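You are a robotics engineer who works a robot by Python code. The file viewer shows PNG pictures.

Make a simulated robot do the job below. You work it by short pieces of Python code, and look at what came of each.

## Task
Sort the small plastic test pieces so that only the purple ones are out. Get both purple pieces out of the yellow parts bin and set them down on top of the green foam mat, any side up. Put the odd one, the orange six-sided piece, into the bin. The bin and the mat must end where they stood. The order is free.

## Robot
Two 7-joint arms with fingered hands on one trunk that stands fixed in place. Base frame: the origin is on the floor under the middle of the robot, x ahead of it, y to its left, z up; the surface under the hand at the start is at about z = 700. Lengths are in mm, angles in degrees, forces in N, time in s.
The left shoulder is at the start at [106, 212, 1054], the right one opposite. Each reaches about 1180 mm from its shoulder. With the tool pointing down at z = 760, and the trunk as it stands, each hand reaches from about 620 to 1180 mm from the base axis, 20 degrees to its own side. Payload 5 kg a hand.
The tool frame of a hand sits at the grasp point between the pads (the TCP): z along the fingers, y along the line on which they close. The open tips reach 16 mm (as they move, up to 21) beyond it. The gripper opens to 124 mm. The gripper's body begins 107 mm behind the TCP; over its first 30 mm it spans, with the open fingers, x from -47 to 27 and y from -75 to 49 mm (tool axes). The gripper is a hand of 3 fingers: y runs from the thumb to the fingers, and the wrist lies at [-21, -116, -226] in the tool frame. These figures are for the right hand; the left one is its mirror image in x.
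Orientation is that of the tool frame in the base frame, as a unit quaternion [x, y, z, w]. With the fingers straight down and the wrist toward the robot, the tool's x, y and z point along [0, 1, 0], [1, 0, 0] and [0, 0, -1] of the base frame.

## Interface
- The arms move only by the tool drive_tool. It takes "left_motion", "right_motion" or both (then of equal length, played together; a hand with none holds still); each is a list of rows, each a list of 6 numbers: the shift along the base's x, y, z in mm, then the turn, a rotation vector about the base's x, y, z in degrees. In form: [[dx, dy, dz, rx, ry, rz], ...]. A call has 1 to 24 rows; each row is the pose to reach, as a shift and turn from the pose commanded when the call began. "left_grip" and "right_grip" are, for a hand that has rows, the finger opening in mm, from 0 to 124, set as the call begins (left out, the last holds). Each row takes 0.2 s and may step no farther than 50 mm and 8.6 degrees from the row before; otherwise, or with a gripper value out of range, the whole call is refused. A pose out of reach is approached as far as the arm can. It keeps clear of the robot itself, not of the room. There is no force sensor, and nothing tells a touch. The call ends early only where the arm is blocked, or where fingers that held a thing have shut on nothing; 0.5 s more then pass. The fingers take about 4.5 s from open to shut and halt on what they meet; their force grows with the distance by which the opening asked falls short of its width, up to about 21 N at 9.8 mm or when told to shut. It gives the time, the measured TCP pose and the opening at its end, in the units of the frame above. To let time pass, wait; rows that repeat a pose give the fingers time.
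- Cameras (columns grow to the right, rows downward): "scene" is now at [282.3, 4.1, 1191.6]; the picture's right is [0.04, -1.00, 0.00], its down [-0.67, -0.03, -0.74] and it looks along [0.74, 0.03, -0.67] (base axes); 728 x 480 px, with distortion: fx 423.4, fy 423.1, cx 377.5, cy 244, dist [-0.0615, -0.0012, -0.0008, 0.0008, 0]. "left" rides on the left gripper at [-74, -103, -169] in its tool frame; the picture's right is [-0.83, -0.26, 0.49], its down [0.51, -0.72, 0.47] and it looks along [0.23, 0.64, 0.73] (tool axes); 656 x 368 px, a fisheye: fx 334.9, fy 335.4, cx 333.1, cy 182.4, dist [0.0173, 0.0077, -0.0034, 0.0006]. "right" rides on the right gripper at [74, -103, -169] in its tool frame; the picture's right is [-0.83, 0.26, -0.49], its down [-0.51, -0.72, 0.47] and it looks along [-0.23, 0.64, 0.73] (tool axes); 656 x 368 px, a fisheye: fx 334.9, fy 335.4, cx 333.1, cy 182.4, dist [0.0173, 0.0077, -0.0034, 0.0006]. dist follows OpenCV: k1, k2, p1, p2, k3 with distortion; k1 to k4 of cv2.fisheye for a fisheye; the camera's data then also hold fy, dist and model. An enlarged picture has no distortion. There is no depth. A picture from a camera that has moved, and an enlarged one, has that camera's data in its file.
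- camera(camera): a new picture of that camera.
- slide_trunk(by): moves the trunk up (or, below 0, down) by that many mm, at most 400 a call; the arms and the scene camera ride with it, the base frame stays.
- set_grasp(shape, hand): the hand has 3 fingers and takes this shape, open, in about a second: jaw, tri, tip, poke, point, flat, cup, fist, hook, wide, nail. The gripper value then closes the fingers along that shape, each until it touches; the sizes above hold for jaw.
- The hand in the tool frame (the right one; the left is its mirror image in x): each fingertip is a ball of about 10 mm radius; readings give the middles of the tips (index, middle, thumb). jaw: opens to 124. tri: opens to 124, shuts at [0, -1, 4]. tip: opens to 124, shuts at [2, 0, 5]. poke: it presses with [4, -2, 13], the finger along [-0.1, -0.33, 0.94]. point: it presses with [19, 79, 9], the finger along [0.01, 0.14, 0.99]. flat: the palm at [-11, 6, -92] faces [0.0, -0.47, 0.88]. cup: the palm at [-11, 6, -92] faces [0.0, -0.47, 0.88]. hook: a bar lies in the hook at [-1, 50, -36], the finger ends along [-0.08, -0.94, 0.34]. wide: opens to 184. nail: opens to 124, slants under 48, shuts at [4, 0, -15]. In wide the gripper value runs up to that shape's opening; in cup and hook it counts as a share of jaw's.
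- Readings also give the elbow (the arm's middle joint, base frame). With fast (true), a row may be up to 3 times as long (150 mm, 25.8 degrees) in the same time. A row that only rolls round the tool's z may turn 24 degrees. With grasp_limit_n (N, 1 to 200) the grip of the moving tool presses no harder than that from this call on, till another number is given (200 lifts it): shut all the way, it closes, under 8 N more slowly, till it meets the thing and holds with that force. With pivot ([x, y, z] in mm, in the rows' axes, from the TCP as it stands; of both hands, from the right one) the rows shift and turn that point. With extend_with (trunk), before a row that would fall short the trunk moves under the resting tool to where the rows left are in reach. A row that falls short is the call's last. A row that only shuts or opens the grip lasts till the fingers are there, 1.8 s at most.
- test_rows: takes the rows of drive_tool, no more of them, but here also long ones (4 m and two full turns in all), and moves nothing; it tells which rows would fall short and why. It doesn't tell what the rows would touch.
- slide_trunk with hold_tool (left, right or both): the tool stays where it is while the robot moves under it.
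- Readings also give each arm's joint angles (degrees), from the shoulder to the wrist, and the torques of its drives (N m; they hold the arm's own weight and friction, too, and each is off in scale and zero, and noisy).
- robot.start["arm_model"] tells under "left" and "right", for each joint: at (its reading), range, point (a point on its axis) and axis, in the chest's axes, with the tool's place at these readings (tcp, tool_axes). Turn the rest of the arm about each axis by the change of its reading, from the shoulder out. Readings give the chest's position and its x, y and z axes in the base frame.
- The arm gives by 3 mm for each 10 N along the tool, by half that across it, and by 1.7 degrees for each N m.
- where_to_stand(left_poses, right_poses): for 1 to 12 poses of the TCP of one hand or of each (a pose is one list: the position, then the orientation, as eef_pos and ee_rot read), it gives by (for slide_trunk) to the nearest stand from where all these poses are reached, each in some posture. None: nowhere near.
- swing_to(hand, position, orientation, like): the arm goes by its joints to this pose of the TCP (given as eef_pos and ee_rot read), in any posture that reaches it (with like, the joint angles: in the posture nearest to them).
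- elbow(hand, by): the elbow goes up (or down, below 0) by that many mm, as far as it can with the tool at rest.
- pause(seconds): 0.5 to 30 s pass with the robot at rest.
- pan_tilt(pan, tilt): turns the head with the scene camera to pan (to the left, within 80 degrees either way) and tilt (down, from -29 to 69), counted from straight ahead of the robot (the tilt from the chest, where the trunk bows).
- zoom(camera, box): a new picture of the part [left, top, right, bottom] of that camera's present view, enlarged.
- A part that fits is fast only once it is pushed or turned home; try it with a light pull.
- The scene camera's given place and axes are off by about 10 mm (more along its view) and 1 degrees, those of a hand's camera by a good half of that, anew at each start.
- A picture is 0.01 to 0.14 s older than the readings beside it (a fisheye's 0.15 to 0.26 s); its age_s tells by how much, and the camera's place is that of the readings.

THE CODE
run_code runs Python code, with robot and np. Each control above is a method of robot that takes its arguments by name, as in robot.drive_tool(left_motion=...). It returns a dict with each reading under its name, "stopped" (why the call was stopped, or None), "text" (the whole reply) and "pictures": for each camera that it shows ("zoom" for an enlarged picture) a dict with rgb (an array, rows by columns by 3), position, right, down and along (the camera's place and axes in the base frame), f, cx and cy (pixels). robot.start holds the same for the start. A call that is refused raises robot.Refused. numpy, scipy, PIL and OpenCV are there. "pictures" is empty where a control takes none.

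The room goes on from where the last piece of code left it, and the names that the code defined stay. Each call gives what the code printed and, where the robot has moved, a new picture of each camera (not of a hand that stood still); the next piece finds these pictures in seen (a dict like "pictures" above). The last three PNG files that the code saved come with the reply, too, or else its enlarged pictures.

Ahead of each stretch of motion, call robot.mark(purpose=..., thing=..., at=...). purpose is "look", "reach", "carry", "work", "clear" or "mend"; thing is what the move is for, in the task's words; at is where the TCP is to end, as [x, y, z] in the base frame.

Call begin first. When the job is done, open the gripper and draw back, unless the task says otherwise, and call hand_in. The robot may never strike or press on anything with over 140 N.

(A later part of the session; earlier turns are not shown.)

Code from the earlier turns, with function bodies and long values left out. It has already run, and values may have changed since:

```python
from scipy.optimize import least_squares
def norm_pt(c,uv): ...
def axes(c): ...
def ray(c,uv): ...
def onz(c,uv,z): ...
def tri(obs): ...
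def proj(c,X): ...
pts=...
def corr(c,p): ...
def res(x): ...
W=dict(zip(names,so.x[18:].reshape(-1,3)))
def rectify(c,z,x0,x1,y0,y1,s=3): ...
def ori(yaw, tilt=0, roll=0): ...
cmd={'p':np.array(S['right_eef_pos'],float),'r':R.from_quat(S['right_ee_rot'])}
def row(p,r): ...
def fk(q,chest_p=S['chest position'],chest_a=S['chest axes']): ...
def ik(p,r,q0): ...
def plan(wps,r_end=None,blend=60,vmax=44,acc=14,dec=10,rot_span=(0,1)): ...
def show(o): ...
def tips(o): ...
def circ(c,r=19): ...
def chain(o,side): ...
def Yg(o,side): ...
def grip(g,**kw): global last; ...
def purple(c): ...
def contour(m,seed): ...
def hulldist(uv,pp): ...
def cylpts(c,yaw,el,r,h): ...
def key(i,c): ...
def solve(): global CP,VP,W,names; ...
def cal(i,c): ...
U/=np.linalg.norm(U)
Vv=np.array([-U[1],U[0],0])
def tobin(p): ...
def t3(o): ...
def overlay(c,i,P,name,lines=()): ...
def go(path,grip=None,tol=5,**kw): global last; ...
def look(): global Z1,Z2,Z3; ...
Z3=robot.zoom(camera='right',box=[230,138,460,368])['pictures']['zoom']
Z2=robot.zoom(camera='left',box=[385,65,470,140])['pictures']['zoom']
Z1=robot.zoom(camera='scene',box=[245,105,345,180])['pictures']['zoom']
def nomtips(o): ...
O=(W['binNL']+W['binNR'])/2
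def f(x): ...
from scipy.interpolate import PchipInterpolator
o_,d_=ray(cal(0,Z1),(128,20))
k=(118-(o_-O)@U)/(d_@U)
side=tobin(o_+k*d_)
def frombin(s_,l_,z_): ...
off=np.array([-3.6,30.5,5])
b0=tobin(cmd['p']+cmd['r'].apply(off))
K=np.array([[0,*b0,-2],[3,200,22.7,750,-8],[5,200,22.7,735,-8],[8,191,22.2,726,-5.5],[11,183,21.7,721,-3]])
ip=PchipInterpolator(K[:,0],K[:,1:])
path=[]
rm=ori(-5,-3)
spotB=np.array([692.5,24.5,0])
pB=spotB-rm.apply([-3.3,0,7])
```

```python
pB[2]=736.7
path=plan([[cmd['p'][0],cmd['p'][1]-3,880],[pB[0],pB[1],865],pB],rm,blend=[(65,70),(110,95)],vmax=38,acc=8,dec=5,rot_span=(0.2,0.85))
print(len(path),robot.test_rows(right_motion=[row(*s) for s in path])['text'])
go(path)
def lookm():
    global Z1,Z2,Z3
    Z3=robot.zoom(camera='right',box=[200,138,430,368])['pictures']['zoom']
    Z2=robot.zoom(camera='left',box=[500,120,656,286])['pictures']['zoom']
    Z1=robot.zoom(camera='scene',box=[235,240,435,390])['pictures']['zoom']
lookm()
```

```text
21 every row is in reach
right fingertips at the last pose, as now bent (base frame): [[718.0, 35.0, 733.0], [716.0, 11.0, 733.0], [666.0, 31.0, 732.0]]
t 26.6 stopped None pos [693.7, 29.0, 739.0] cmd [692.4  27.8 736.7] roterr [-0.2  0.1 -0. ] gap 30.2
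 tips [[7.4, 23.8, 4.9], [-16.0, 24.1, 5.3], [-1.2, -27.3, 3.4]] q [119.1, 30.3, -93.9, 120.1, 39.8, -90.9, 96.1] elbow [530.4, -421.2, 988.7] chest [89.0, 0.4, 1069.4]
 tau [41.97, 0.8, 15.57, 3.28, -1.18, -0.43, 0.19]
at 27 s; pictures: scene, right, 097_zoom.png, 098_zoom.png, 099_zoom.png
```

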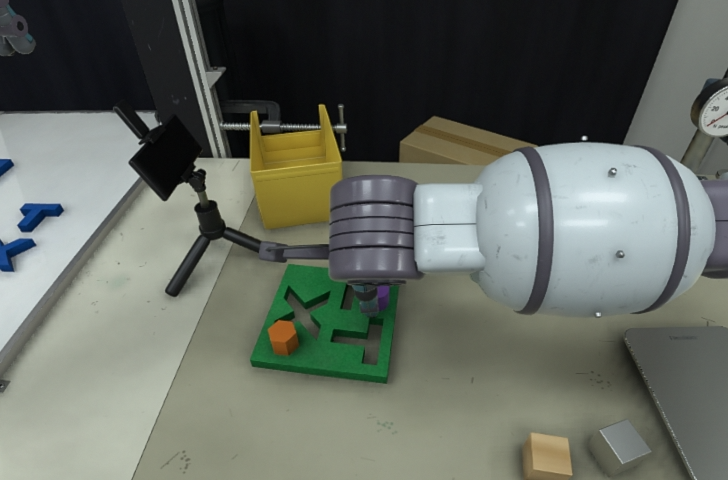

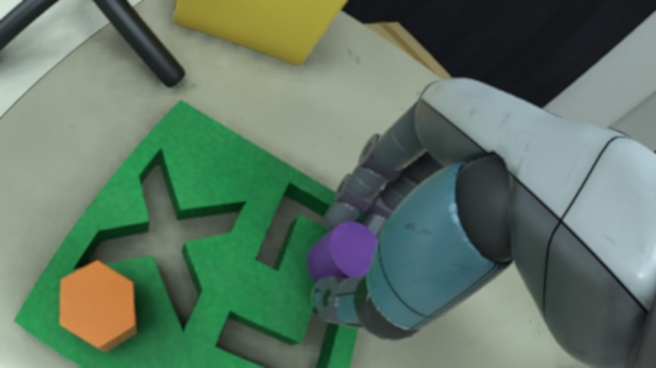

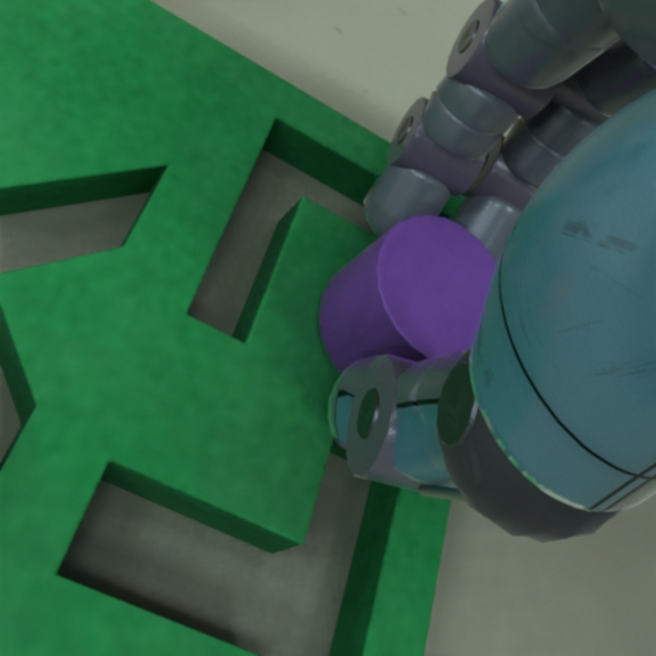

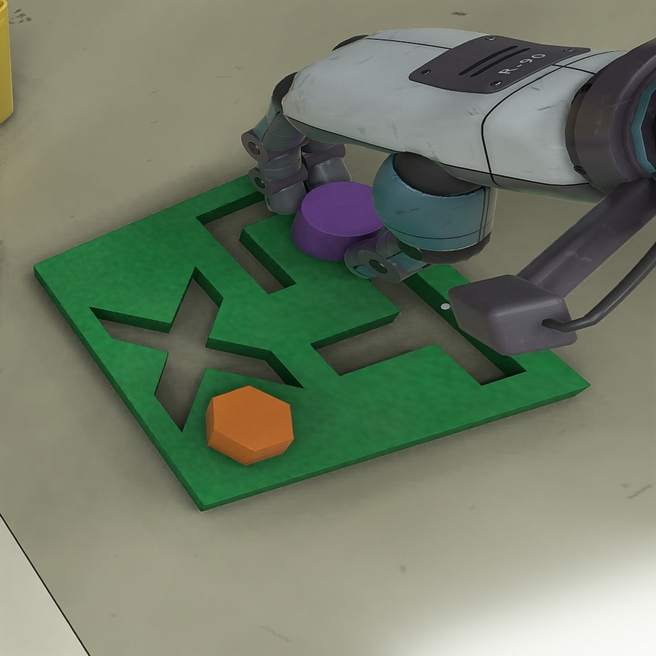

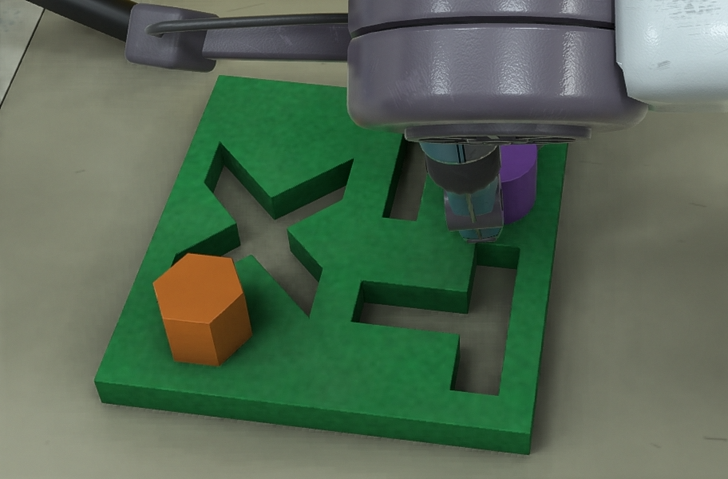

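```python
HX=robot.zoom(camera='right',box=[0,188,220,368])['pictures']['zoom']
print(proj(cal(2,HX),[W['h%d'%i] for i in range(6)]+[W['matD'],W['X2']]))
print(proj(cal(2,Z3),[W['L1'],W['T1']]))
```

```text
[[414.6 223.7]
 [487.6 255.4]
 [479.4 333.5]
 [383.2 394.8]
 [285.9 363.6]
 [311.3 269.9]
 [120.4 388.7]
 [576.2 330.5]]
[[270.7 115.9]
 [101.7 456. ]]
at 27 s; pictures: 101_zoom.png
```

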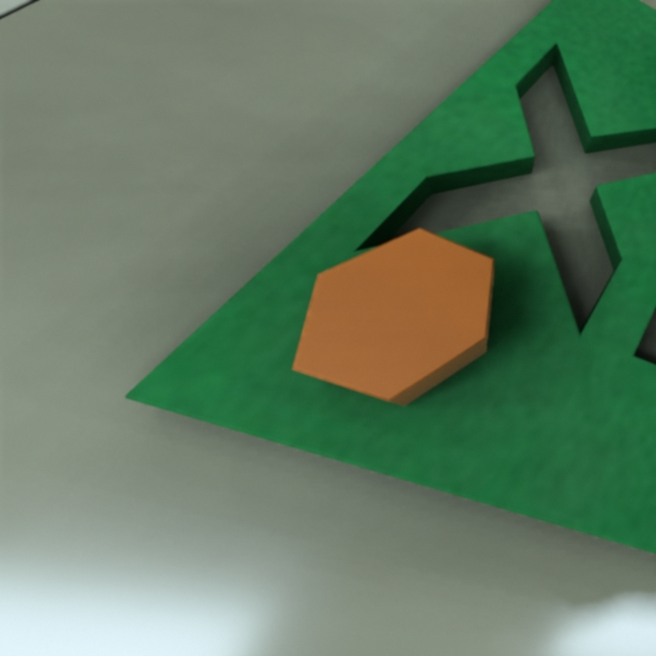

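```python
for k,uv in zip(['h0','h1','h2','h3','h4','h5','matD','X2','X1'],[(420,228),(493,259),(486,338),(390,401),(292,370),(317,274),(125,397),(581,335),(556,43)]): pts[k].append((2,HX,uv))
pts['L1'].append((2,Z3,(276,119))); pts['T1'].append((2,Z3,(108,461)))
solve(); O=(W['binNL']+W['binNR'])/2
hexc=np.mean([W['h%d'%i] for i in range(6)],0); print(hexc,W['matA'],W['matD'],W['cyl2'],W['p1'])
rh=ori(-5,-2)
gh=np.array([hexc[0],hexc[1],hexc[2]-14])-rh.apply([-3.6,0,4.5]); print(gh)
robot.mark(purpose='clear',thing='purple cylinder on the green foam mat',at=[float(cmd['p'][0]),float(cmd['p'][1]),785.0])
grip(52,grasp_limit_n=200)
path=plan([[cmd['p'][0],cmd['p'][1],800],[gh[0],gh[1],800],gh],rh,blend=[(35,45),(45,32)],vmax=30,acc=10,dec=5)
print(len(path),robot.test_rows(right_motion=[row(*s) for s in path])['text'])
robot.mark(purpose='reach',thing='orange six-sided piece',at=[float(x) for x in gh])
go(path)
lookm()
```

```text
[[-0.67, -4.41, 7.12, -0.07, 0.09, -0.35], [-0.82, -0.33, -5.24, -0.26, -0.18, -0.55], [-0.48, -2.42, 4.87, -0.38, 0.03, 0.13]] 39.892949931209806
[611.2 140.6 747.2] [764.3 167.8 716. ] [585.6 182.5 715.8] [1042.8  230.8  733.6] [969.8 193.8 733.5]
[611.4 144.2 737.7]
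t 28.2 stopped None pos [693.4, 29.0, 736.6] cmd [692.4  27.8 736.7] roterr [-0.2  0.1 -0. ] gap 48.8
 tips [[8.0, 34.1, 4.8], [-16.5, 35.8, 5.1], [-1.0, -36.7, 3.7]] q [119.0, 30.3, -93.9, 120.0, 39.7, -90.8, 96.1] elbow [530.2, -421.9, 990.1] chest [89.1, 0.4, 1069.4]
[42.09, -0.54, 16.7, 3.51, -1.22, -0.5, 0.24]
12 every row is in reach
right fingertips at the last pose, as now bent (base frame): [[647.0, 150.0, 734.0], [646.0, 126.0, 734.0], [575.0, 147.0, 733.0]]
t 30.9 stopped None pos [612.7, 144.5, 737.2] cmd [611.4 144.2 737.7] roterr [ 0.  -0.   0.1] gap 48.8
 tips [[8.0, 34.1, 4.8], [-16.5, 35.8, 5.1], [-1.0, -36.7, 3.7]] q [118.6, 14.9, -94.7, 119.9, 41.8, -101.4, 107.2] elbow [571.5, -299.6, 976.8] chest [90.2, -0.1, 1067.2]
 tau [40.32, -0.13, 15.01, 3.91, -1.21, -0.68, 0.21]
at 31 s; pictures: scene, right, 105_zoom.png, 106_zoom.png, 107_zoom.png
```

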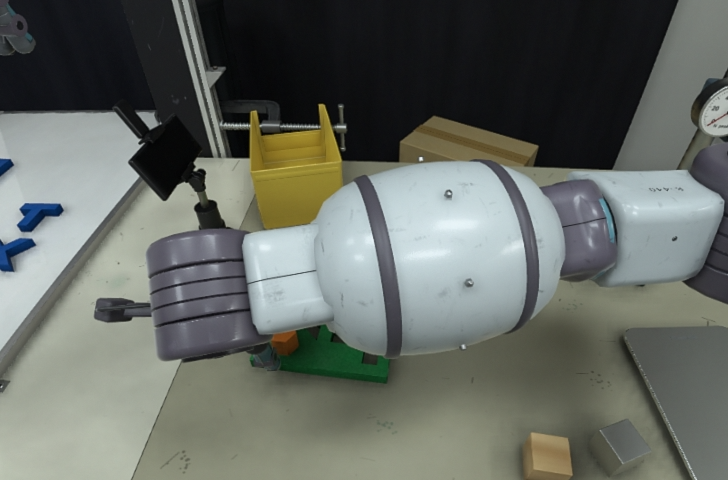

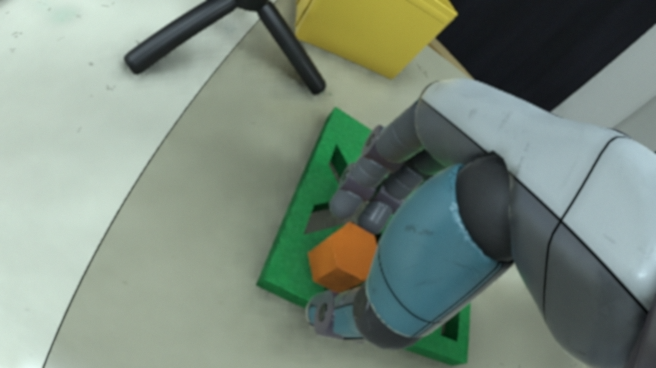

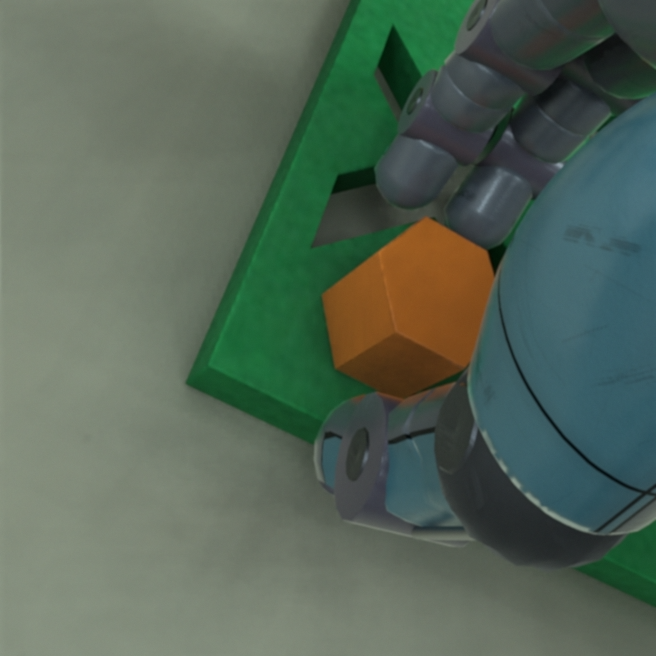

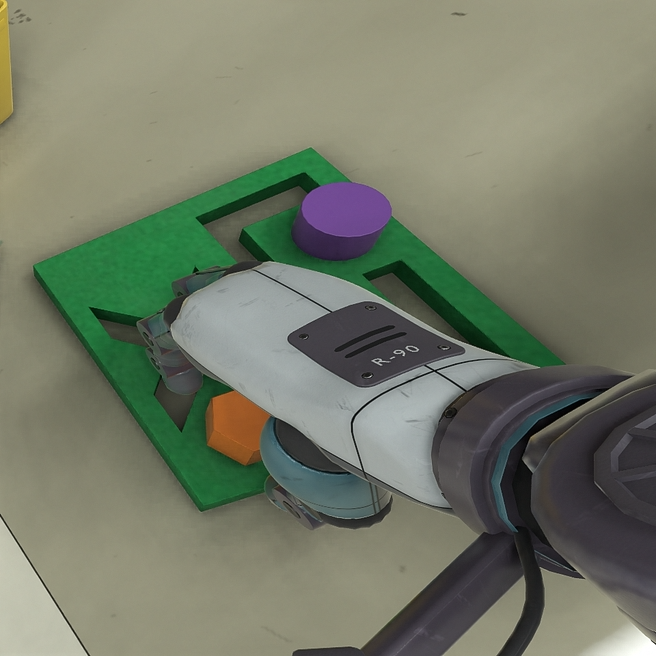

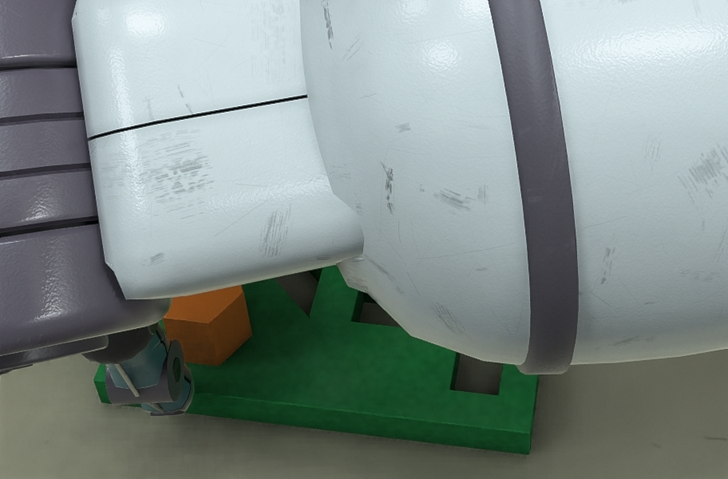

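```python
grip(0,grasp_limit_n=5)
Z3=robot.zoom(camera='right',box=[230,138,460,368])['pictures']['zoom']
```

```text
t 32.6 stopped None pos [612.8, 144.5, 737.5] cmd [611.4 144.2 737.7] roterr [ 0.1 -0.1  0.1] gap 26.5
 tips [[8.0, 22.0, 4.7], [-15.9, 22.1, 5.3], [0.3, -25.8, 4.0]] q [118.6, 14.9, -94.7, 119.9, 41.8, -101.4, 107.2] elbow [571.0, -299.2, 978.3] chest [90.2, -0.1, 1067.2]
[39.78, -0.91, 15.33, 2.99, -1.19, -0.61, 0.14]
at 33 s; pictures: scene, right, 110_zoom.png
```

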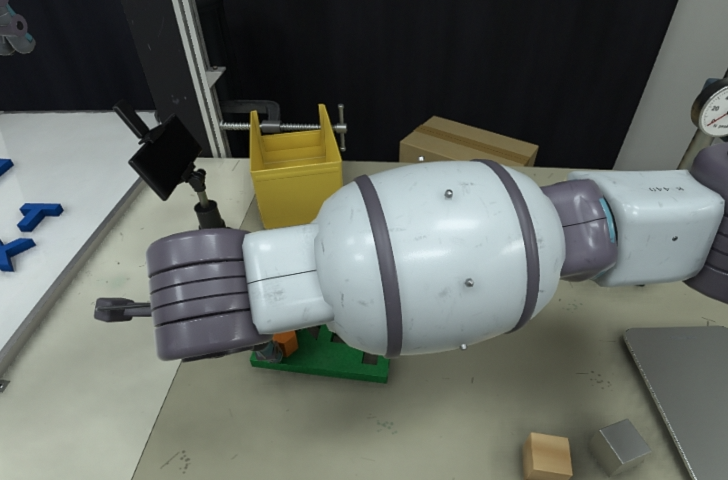

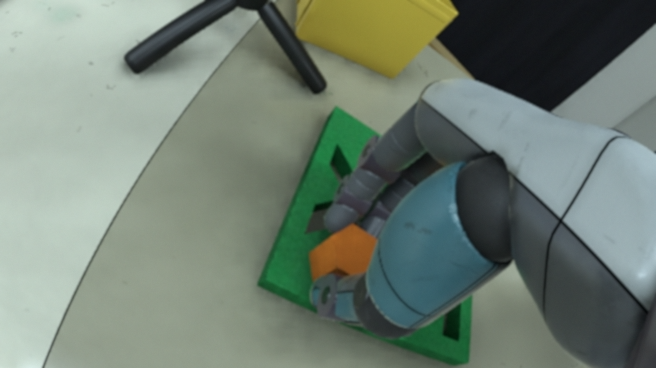

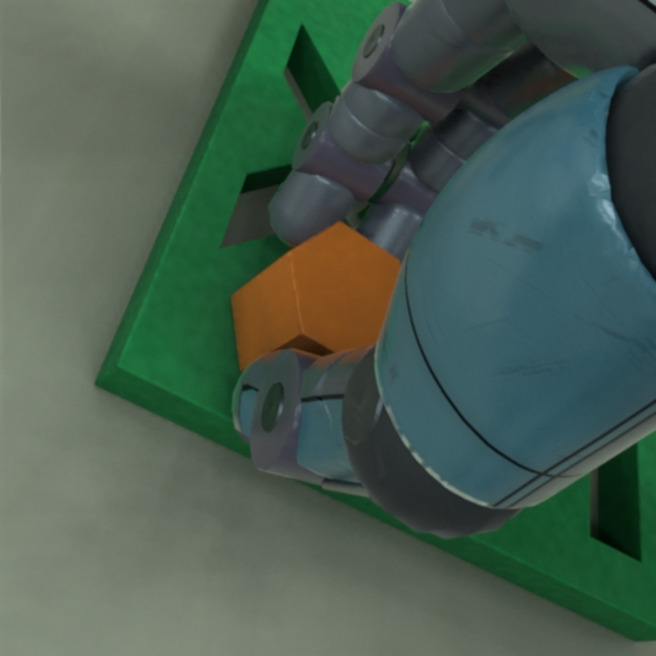

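```python
rb=ori(17,-2)
pH=frombin(154,-5,719.0)-rb.apply([-3.6,-1,4.5]); print(pH)
p0=cmd['p'].copy()
pre=[(p0+[0,0,h],cmd['r']) for h in (2,7,15)]
cmd['p']=pre[-1][0]
path=pre+plan([[p0[0],p0[1],885],[pH[0],pH[1],885],pH],rb,blend=[(105,140),(85,80)],vmax=42,acc=14,dec=6,rot_span=(0.1,0.7))
cmd['p']=p0
print(len(path),robot.test_rows(right_motion=[row(*s) for s in path])['text']); print(np.array([tobin(p) for p,r in path]).T)
robot.mark(purpose='carry',thing='orange six-sided piece into the yellow parts bin',at=[float(x) for x in pH])
go(path)
look()
```

```text
[1030.2  202.3  723.5]
23 every row is in reach
right fingertips at the last pose, as now bent (base frame): [[1049.0, 217.0, 720.0], [1056.0, 194.0, 720.0], [1005.0, 195.0, 719.0]]
[[-264.3 -264.3 -264.3 -264.3 -263.6 -252.2 -224.5 -187.2 -147.1 -106.4  -65.8  -25.1   15.6   56.2   96.8  133.1  151.7  154.8  154.8  154.8  154.8
   154.8  154.8]
 [  54.9   54.9   54.9   54.9   54.8   53.2   49.5   44.5   39.1   33.7   28.2   22.8   17.3   11.8    6.4    1.5   -1.    -1.4   -1.4   -1.4   -1.4
    -1.4   -1.4]
 [ 739.7  744.7  752.7  766.4  793.8  832.8  862.3  878.2  884.3  885.   885.   885.   885.   885.   882.7  865.5  832.3  799.7  772.8  751.7  736.4
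   727.   723.5]]
t 37.6 stopped None pos [1028.0, 202.5, 725.2] cmd [1030.2  202.3  723.5] roterr [ 0.1 -0.2 -0.1] gap 25.9
 tips [[8.3, 23.0, 5.6], [-15.3, 21.5, 5.1], [1.6, -25.9, 3.9]] q [118.6, -5.5, -86.4, 37.7, 60.2, -51.3, 34.4] elbow [573.3, -130.9, 985.8] chest [90.0, 0.7, 1068.7]
 tau [55.69, -2.51, 8.03, 3.14, -0.43, 0.45, 0.2]
at 38 s; pictures: scene, right, 114_zoom.png, 115_zoom.png, 116_zoom.png
```

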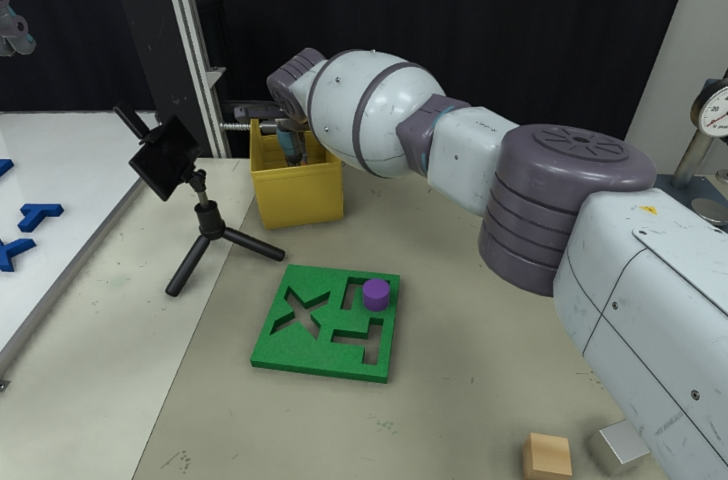

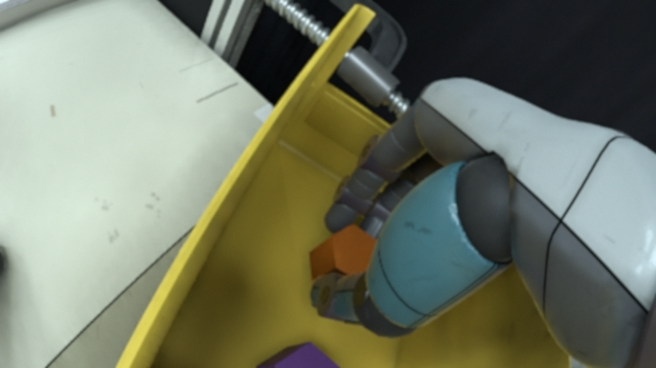

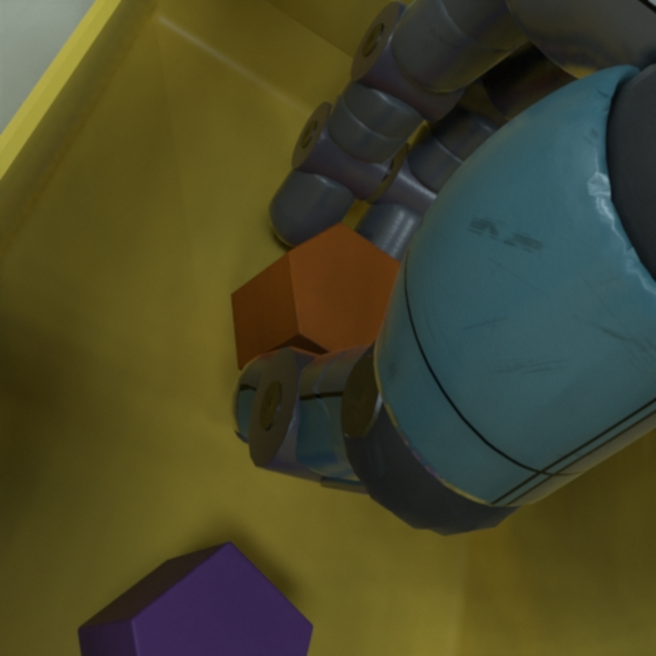

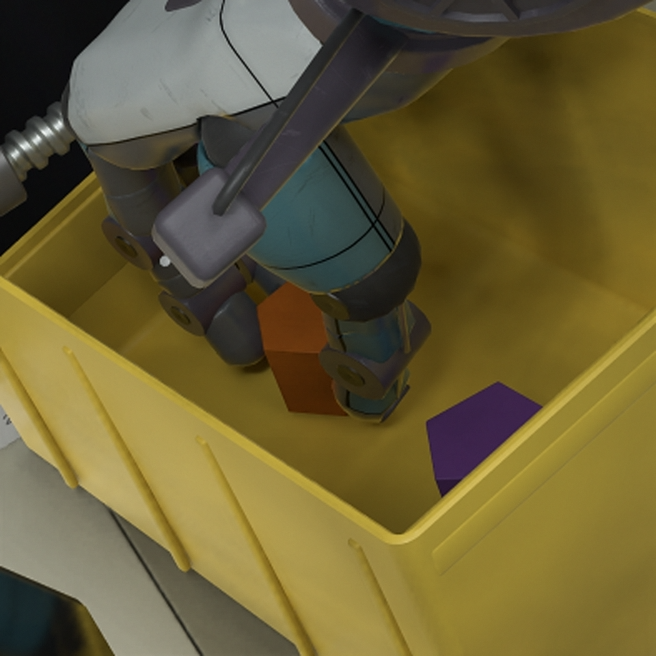

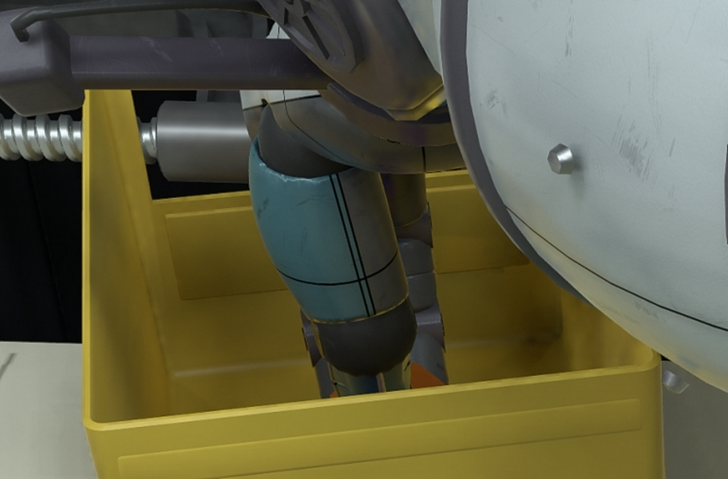

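```python
pts['p0'].append((2,Z3,(133,621))); pts['p1'].append((2,Z3,(231,542))); pts['p2'].append((2,Z3,(312,626)))
solve(); O=(W['binNL']+W['binNR'])/2
def f(x): return np.concatenate([x[:2]+19*np.array([np.cos(np.radians(x[2]+a)),np.sin(np.radians(x[2]+a))])-W[k][:2] for k,a in (('p0',72),('p1',0),('p2',-72))])
s=least_squares(f,[954,183,33]); print(s.x,s.fun,W['p1']); pc=np.array([s.x[0],s.x[1],W['p1'][2]-14]); print(tobin(pc))
rp=ori(s.x[2],2.5)
gp=pc-rp.apply([-3.6,0,4.5]); print(gp)
for nm,q_,r_ in (('knuckle',[3,-51,-65],16),('distal',[12,-45,-22],14),('body',[-10,-65,-120],0)): print(nm,tobin(gp+rp.apply(q_))-[r_,0,0])
assert np.hypot(*(pc[:2]-[954,183]))<4
robot.mark(purpose='clear',thing='orange six-sided piece in the bin',at=[float(cmd['p'][0]),float(cmd['p'][1]),770.0])
grip(47,grasp_limit_n=200)
path=plan([[cmd['p'][0],cmd['p'][1],778],[gp[0],gp[1],778],gp],rp,blend=[(25,30),(30,22)],vmax=20,acc=9,dec=4,rot_span=(.2,.75))
print(len(path),robot.test_rows(right_motion=[row(*s) for s in path])['text'])
robot.mark(purpose='reach',thing='purple five-sided piece in the bin',at=[float(x) for x in gp])
go(path,tol=12)
Z3=robot.zoom(camera='right',box=[230,138,460,368])['pictures']['zoom']
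Z2=robot.zoom(camera='left',box=[390,55,510,175])['pictures']['zoom']
```

```text
[[-0.97, -4.49, 7.31, -0.07, 0.11, -0.34], [-0.84, -0.27, -4.94, -0.25, -0.17, -0.54], [-0.74, -2.65, 4.9, -0.4, 0.06, 0.12]] 41.22475052816525
[954.  183.3  33.4] [-0.1  0.1 -0.   0.   0.1 -0.1] [969.8 193.7 733.5]
[ 76.2   0.7 719.5]
[952.1 186.4 724. ]
knuckle [ 12.6  -7.7 791.1]
distal [ 15.7   2.2 747.9]
body [ 21.5 -23.6 846.7]
t 39.1 stopped None pos [1028.0, 202.2, 724.7] cmd [1030.2  202.3  723.5] roterr [ 0.1 -0.2 -0.1] gap 43.2
 tips [[8.8, 33.3, 5.7], [-16.2, 32.6, 4.6], [-0.1, -35.7, 3.7]] q [118.6, -5.5, -86.4, 37.7, 60.2, -51.3, 34.5] elbow [573.3, -130.9, 985.8] chest [90.1, 0.7, 1068.6]
[56.92, -3.01, 9.57, 3.06, -0.3, 0.72, 0.21]
12 every row is in reach
right fingertips at the last pose, as now bent (base frame): [[975.0, 213.0, 718.0], [988.0, 192.0, 718.0], [923.0, 168.0, 722.0]]
t 41.9 stopped None pos [952.7, 187.3, 724.0] cmd [952.1 186.4 724. ] roterr [-0.1  0.2  0. ] gap 43.1
 tips [[7.8, 32.8, 5.2], [-16.2, 32.6, 4.6], [-0.1, -35.7, 3.7]] q [117.8, 4.8, -85.4, 57.2, 66.9, -55.8, 23.2] elbow [578.5, -214.7, 976.5] chest [90.1, 0.6, 1068.5]
 tau [55.05, -3.02, 14.38, 3.16, -0.09, 0.74, 0.27]
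at 42 s; pictures: scene, right, 121_zoom.png, 122_zoom.png
```

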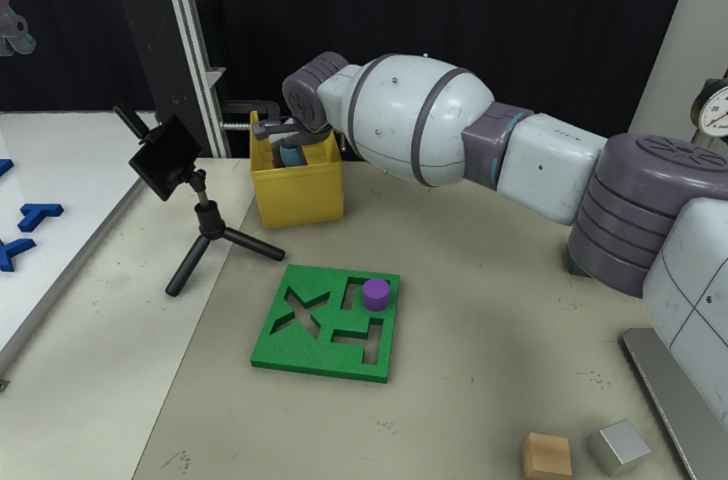

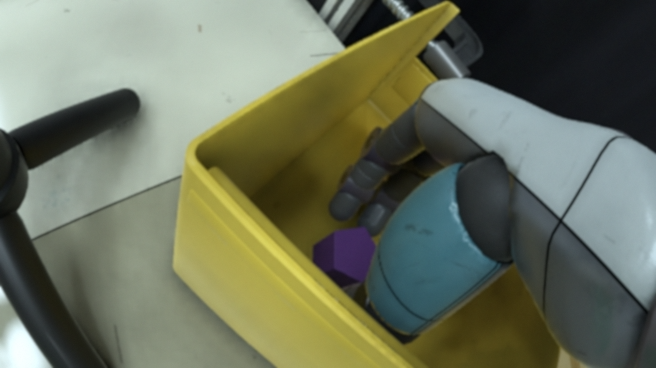

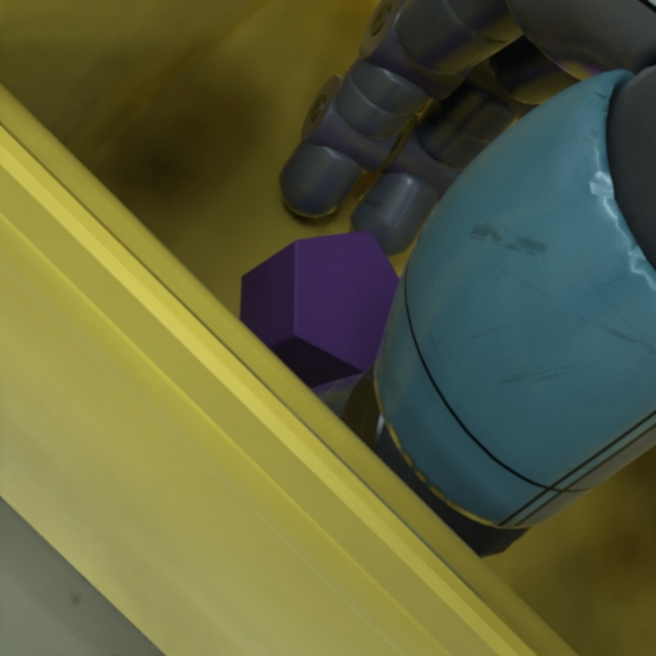

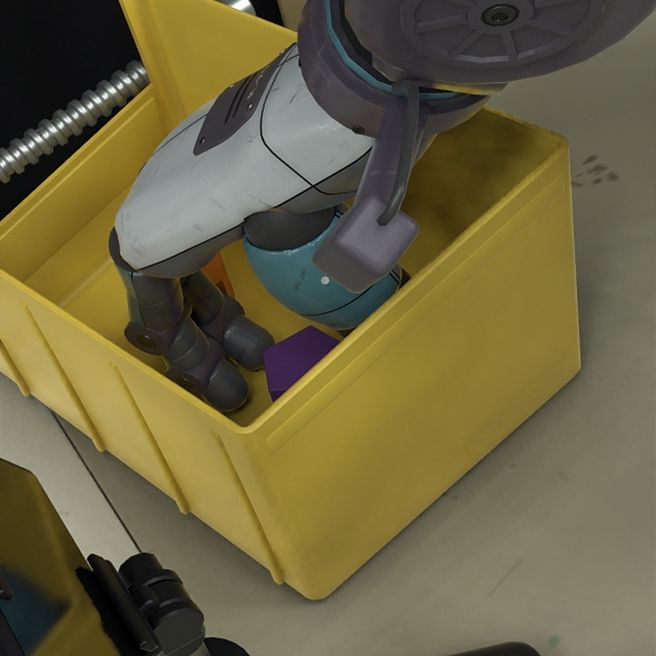

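```python
grip(0,grasp_limit_n=5); held3=last
Z3=robot.zoom(camera='right',box=[230,138,460,368])['pictures']['zoom']
```

```text
t 43.4 stopped None pos [952.8, 187.6, 724.2] cmd [952.1 186.4 724. ] roterr [-0.2  0.2  0. ] gap 23.2
 tips [[8.8, 20.6, 5.7], [-16.0, 21.8, 4.5], [-0.8, -22.1, 3.8]] q [117.8, 4.7, -85.4, 57.2, 66.9, -55.8, 23.1] elbow [579.2, -216.7, 974.7] chest [90.1, 0.7, 1068.5]
[53.73, -1.18, 13.24, 3.36, -0.09, 0.75, 0.22]
at 43 s; pictures: scene, right, 125_zoom.png
```

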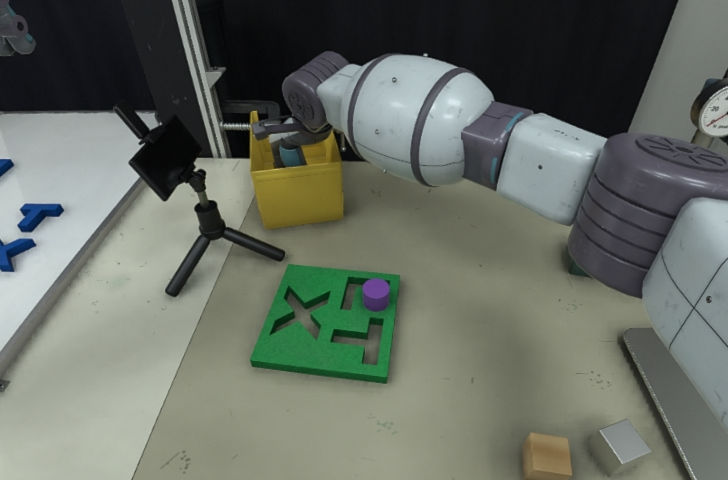

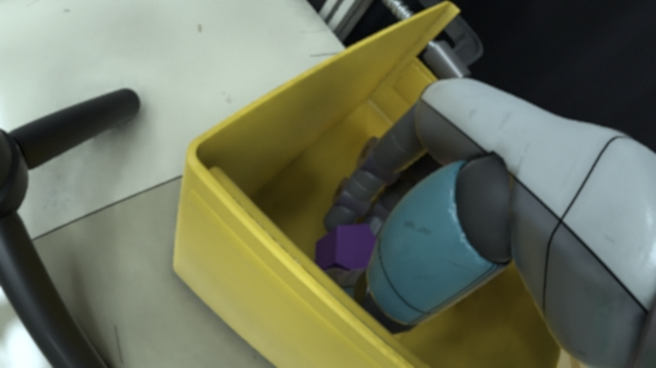

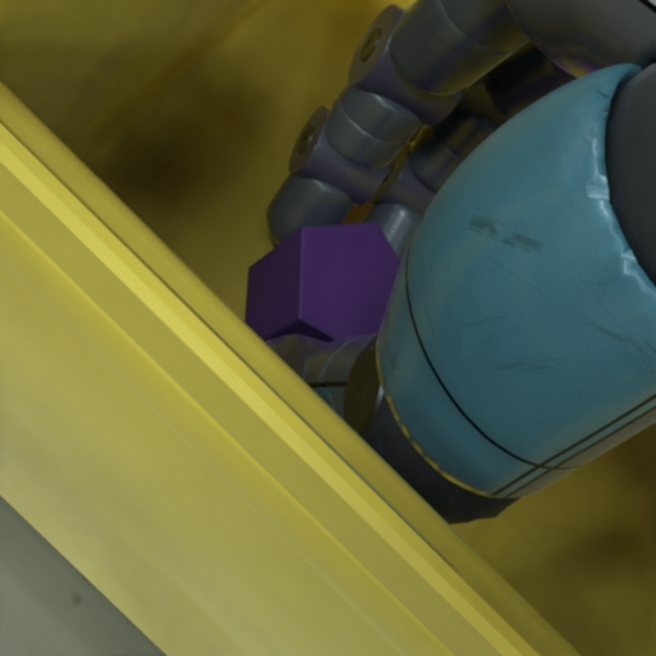

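```python
ra=ori(20,2.5)
pA=np.array([728.4,123.6,0])-ra.apply([-3.6,2.5,5]); pA[2]=736.6
p0=cmd['p'].copy()
pre=[(p0+[0,0,h]+U*d,cmd['r']) for h,d in ((1.5,0),(5,0.5),(12,1.5),(21,3))]
cmd['p']=pre[-1][0]
top=p0+U*14; top[2]=885
path=pre+plan([top,[pA[0],pA[1],885],pA],ra,blend=[(50,60),(80,95)],vmax=36,acc=14,dec=5,rot_span=(0.3,0.85))
cmd['p']=p0
print(len(path),robot.test_rows(right_motion=[row(*s) for s in path])['text']); print(np.array([tobin(p) for p,r in path]).T)
robot.mark(purpose='carry',thing='purple five-sided piece onto the green foam mat',at=[float(x) for x in pA])
go(path)
lookm()
```

```text
22 every row is in reach
right fingertips at the last pose, as now bent (base frame): [[742.0, 142.0, 731.0], [751.0, 119.0, 731.0], [704.0, 119.0, 734.0]]
[[  75.3   75.8   76.8   78.3   79.4   81.5   84.3   83.5   59.7   24.8  -10.5  -45.8  -81.1 -115.6 -142.9 -155.7 -159.4 -159.7 -159.7 -159.7 -159.7
  -159.7]
 [   4.2    4.2    4.2    4.2    4.2    4.2    4.2    4.3    4.6    5.     5.4    5.8    6.2    6.6    6.9    7.     7.1    7.1    7.1    7.1    7.1
     7.1]
 [ 725.5  729.   736.   745.   758.7  786.   821.2  856.3  880.4  885.   885.   885.   885.   878.7  857.   827.5  800.3  777.8  760.1  747.4  739.5
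   736.6]]
t 48.3 stopped None pos [725.0, 126.2, 738.6] cmd [725.  126.2 736.6] roterr [-0.2  0.1  0. ] gap 21.4
 tips [[7.4, 20.5, 5.0], [-15.1, 22.2, 4.5], [0.2, -23.1, 3.9]] q [119.8, 22.8, -91.8, 107.2, 49.5, -74.1, 69.8] elbow [554.3, -361.9, 992.4] chest [89.9, -0.5, 1067.4]
 tau [45.26, 0.47, 17.44, 2.74, -0.94, 0.13, 0.26]
at 48 s; pictures: scene, right, 129_zoom.png, 130_zoom.png, 131_zoom.png
```

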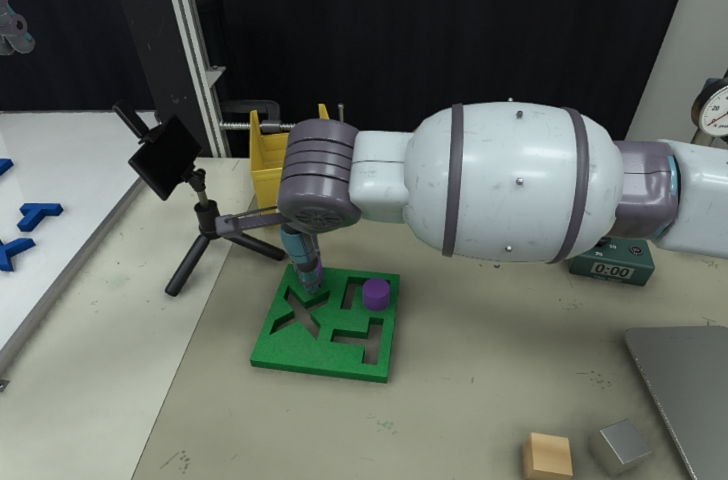

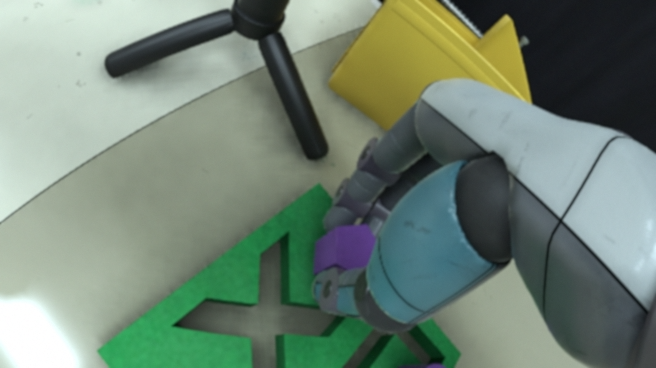

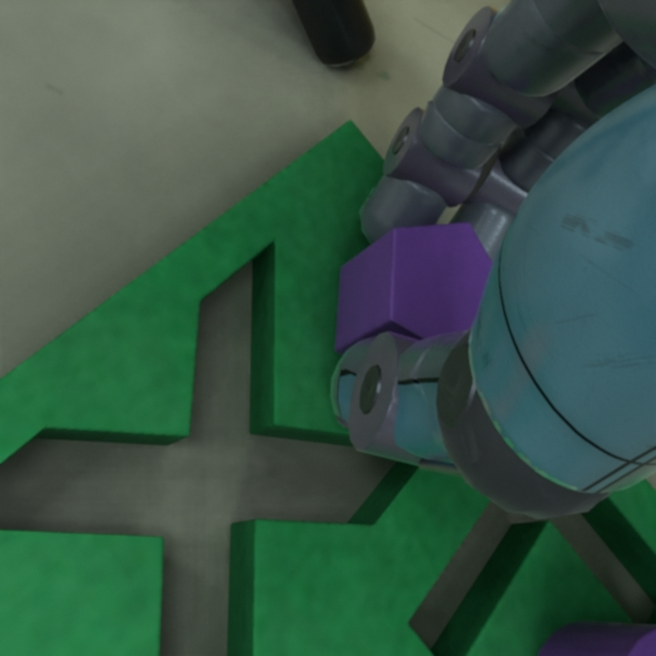

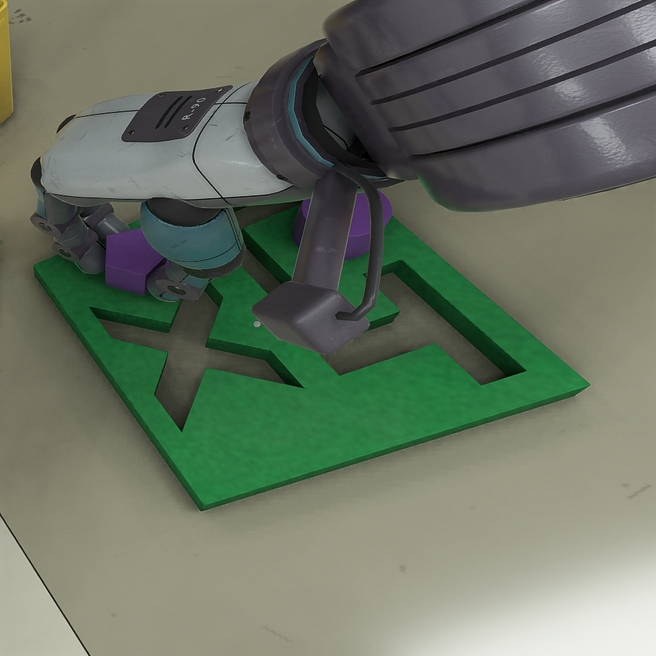

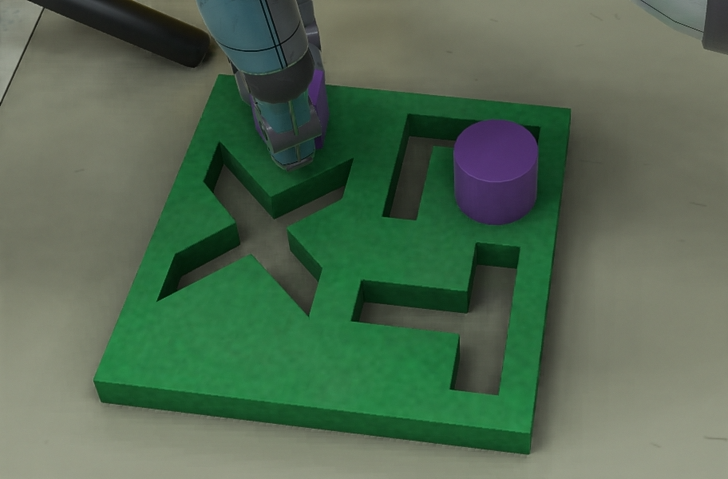

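```python
pE=np.array([680.,-50.,930.])
robot.mark(purpose='clear',thing='purple five-sided piece on the green foam mat',at=[float(x) for x in pE])
grip(46,grasp_limit_n=200)
path=plan([[cmd['p'][0],cmd['p'][1],850],pE],ori(5),blend=[(65,70)],vmax=30,acc=9,dec=6,rot_span=(.25,1))
print(len(path),robot.test_rows(right_motion=[row(*s) for s in path])['text'])
go(path,grip=124)
F1=robot.zoom(camera='scene',box=[235,250,415,390])['pictures']['zoom']
F2=robot.zoom(camera='left',box=[350,20,520,180])['pictures']['zoom']
F3=robot.zoom(camera='scene',box=[220,80,380,240])['pictures']['zoom']
overlay(F1,0,[W[k] for k in ('matA','matB','matC','matD')],'f1.png')
overlay(F2,1,[W[k] for k in ('binNL','binNR','binFL','binFR','botNL','botNR')],'f2.png')
overlay(F3,0,[W[k] for k in ('binNL','binNR','binFL','binFR','botNL','botNR')],'f3.png')
```

```text
t 49.8 stopped None pos [725.1, 125.7, 738.8] cmd [725.  126.2 736.6] roterr [-0.2 -0.1 -0. ] gap 45.0
 tips [[8.4, 32.3, 5.0], [-16.1, 33.4, 5.1], [-0.3, -33.5, 3.1]] q [119.8, 22.9, -91.8, 107.2, 49.5, -74.1, 69.8] elbow [557.4, -365.7, 993.0] chest [89.8, -0.5, 1067.4]
[45.25, -1.68, 18.09, 2.79, -0.85, 0.13, 0.28]
14 every row is in reach
right fingertips at the last pose, as now bent (base frame): [[711.0, -39.0, 925.0], [714.0, -62.0, 925.0], [646.0, -52.0, 927.0]]
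t 53.1 stopped None pos [680.4, -50.2, 931.1] cmd [680. -50. 930.] roterr [ 0.2 -0.2 -0.2] gap 119.1
 tips [[9.2, 71.6, 4.2], [-16.2, 72.3, 4.7], [0.8, -72.8, 2.2]] q [131.7, 42.8, -80.9, 125.2, 63.1, -89.3, 76.1] elbow [479.0, -511.5, 1089.3] chest [89.5, -0.5, 1068.6]
 tau [38.94, -1.64, 15.62, -1.3, -0.99, -0.08, 0.15]
at 53 s; pictures: scene, right, f1.png, f2.png, f3.png
```

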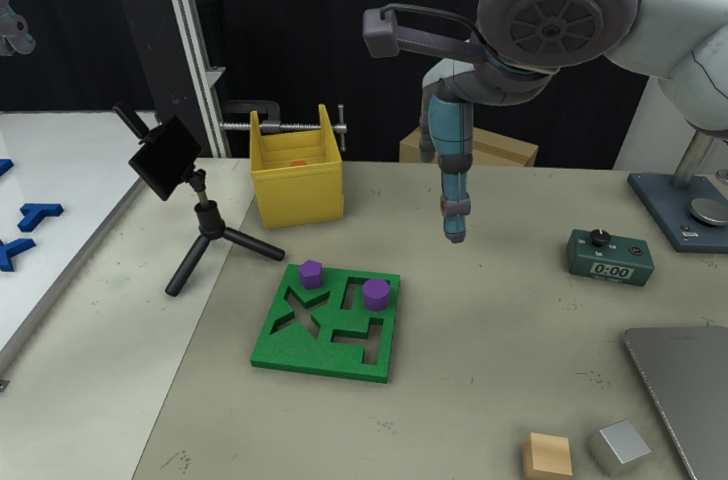

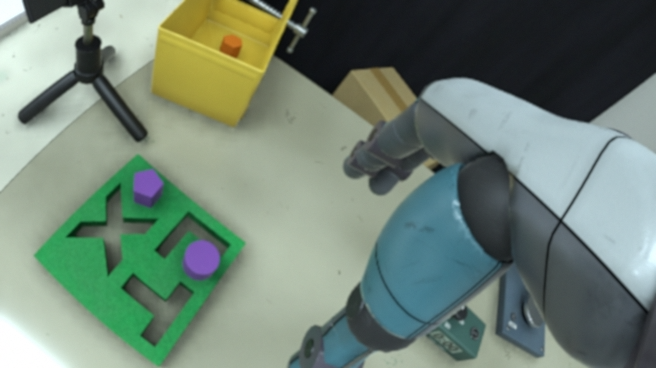

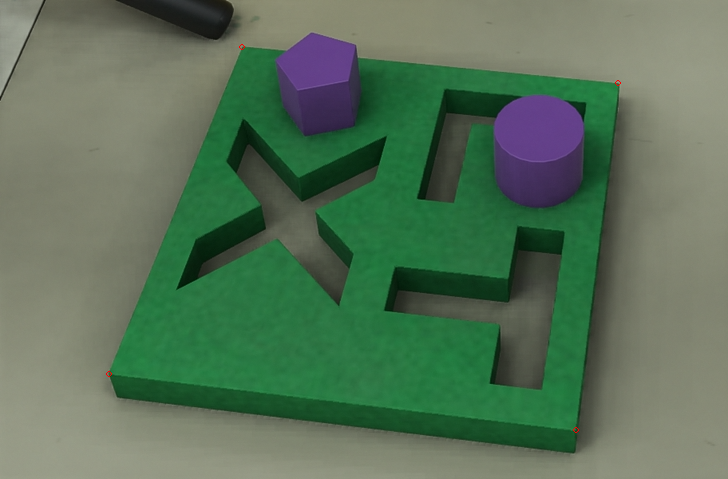

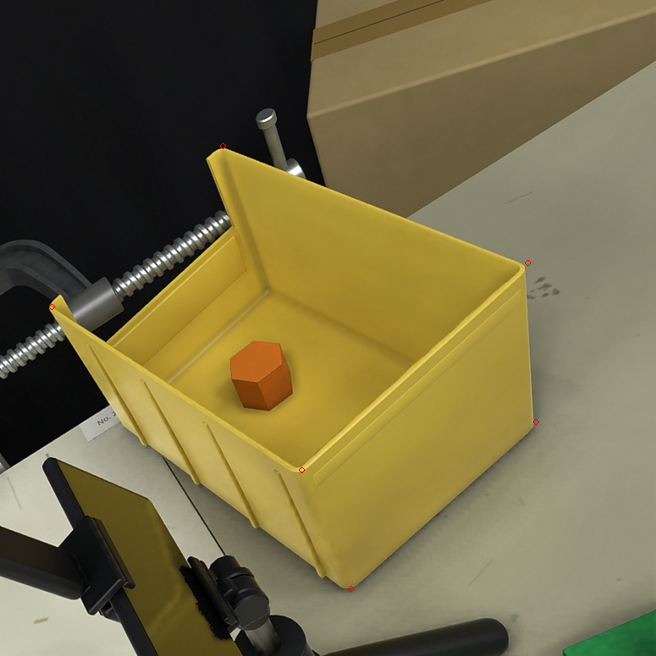

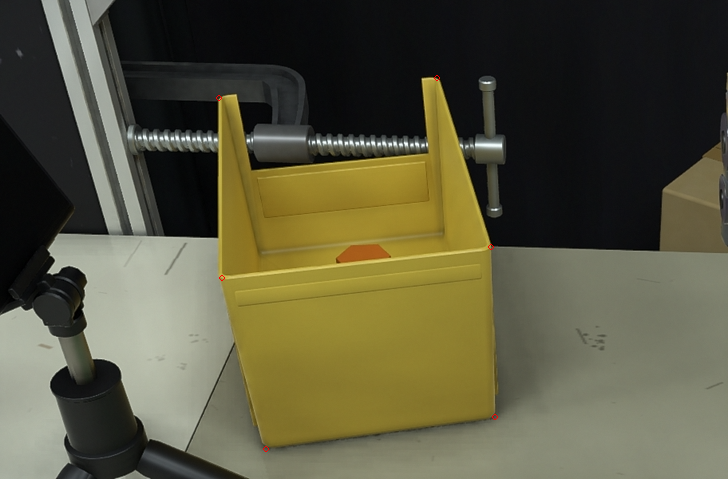

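Request:
hand_in()

```text
Handed in.
```

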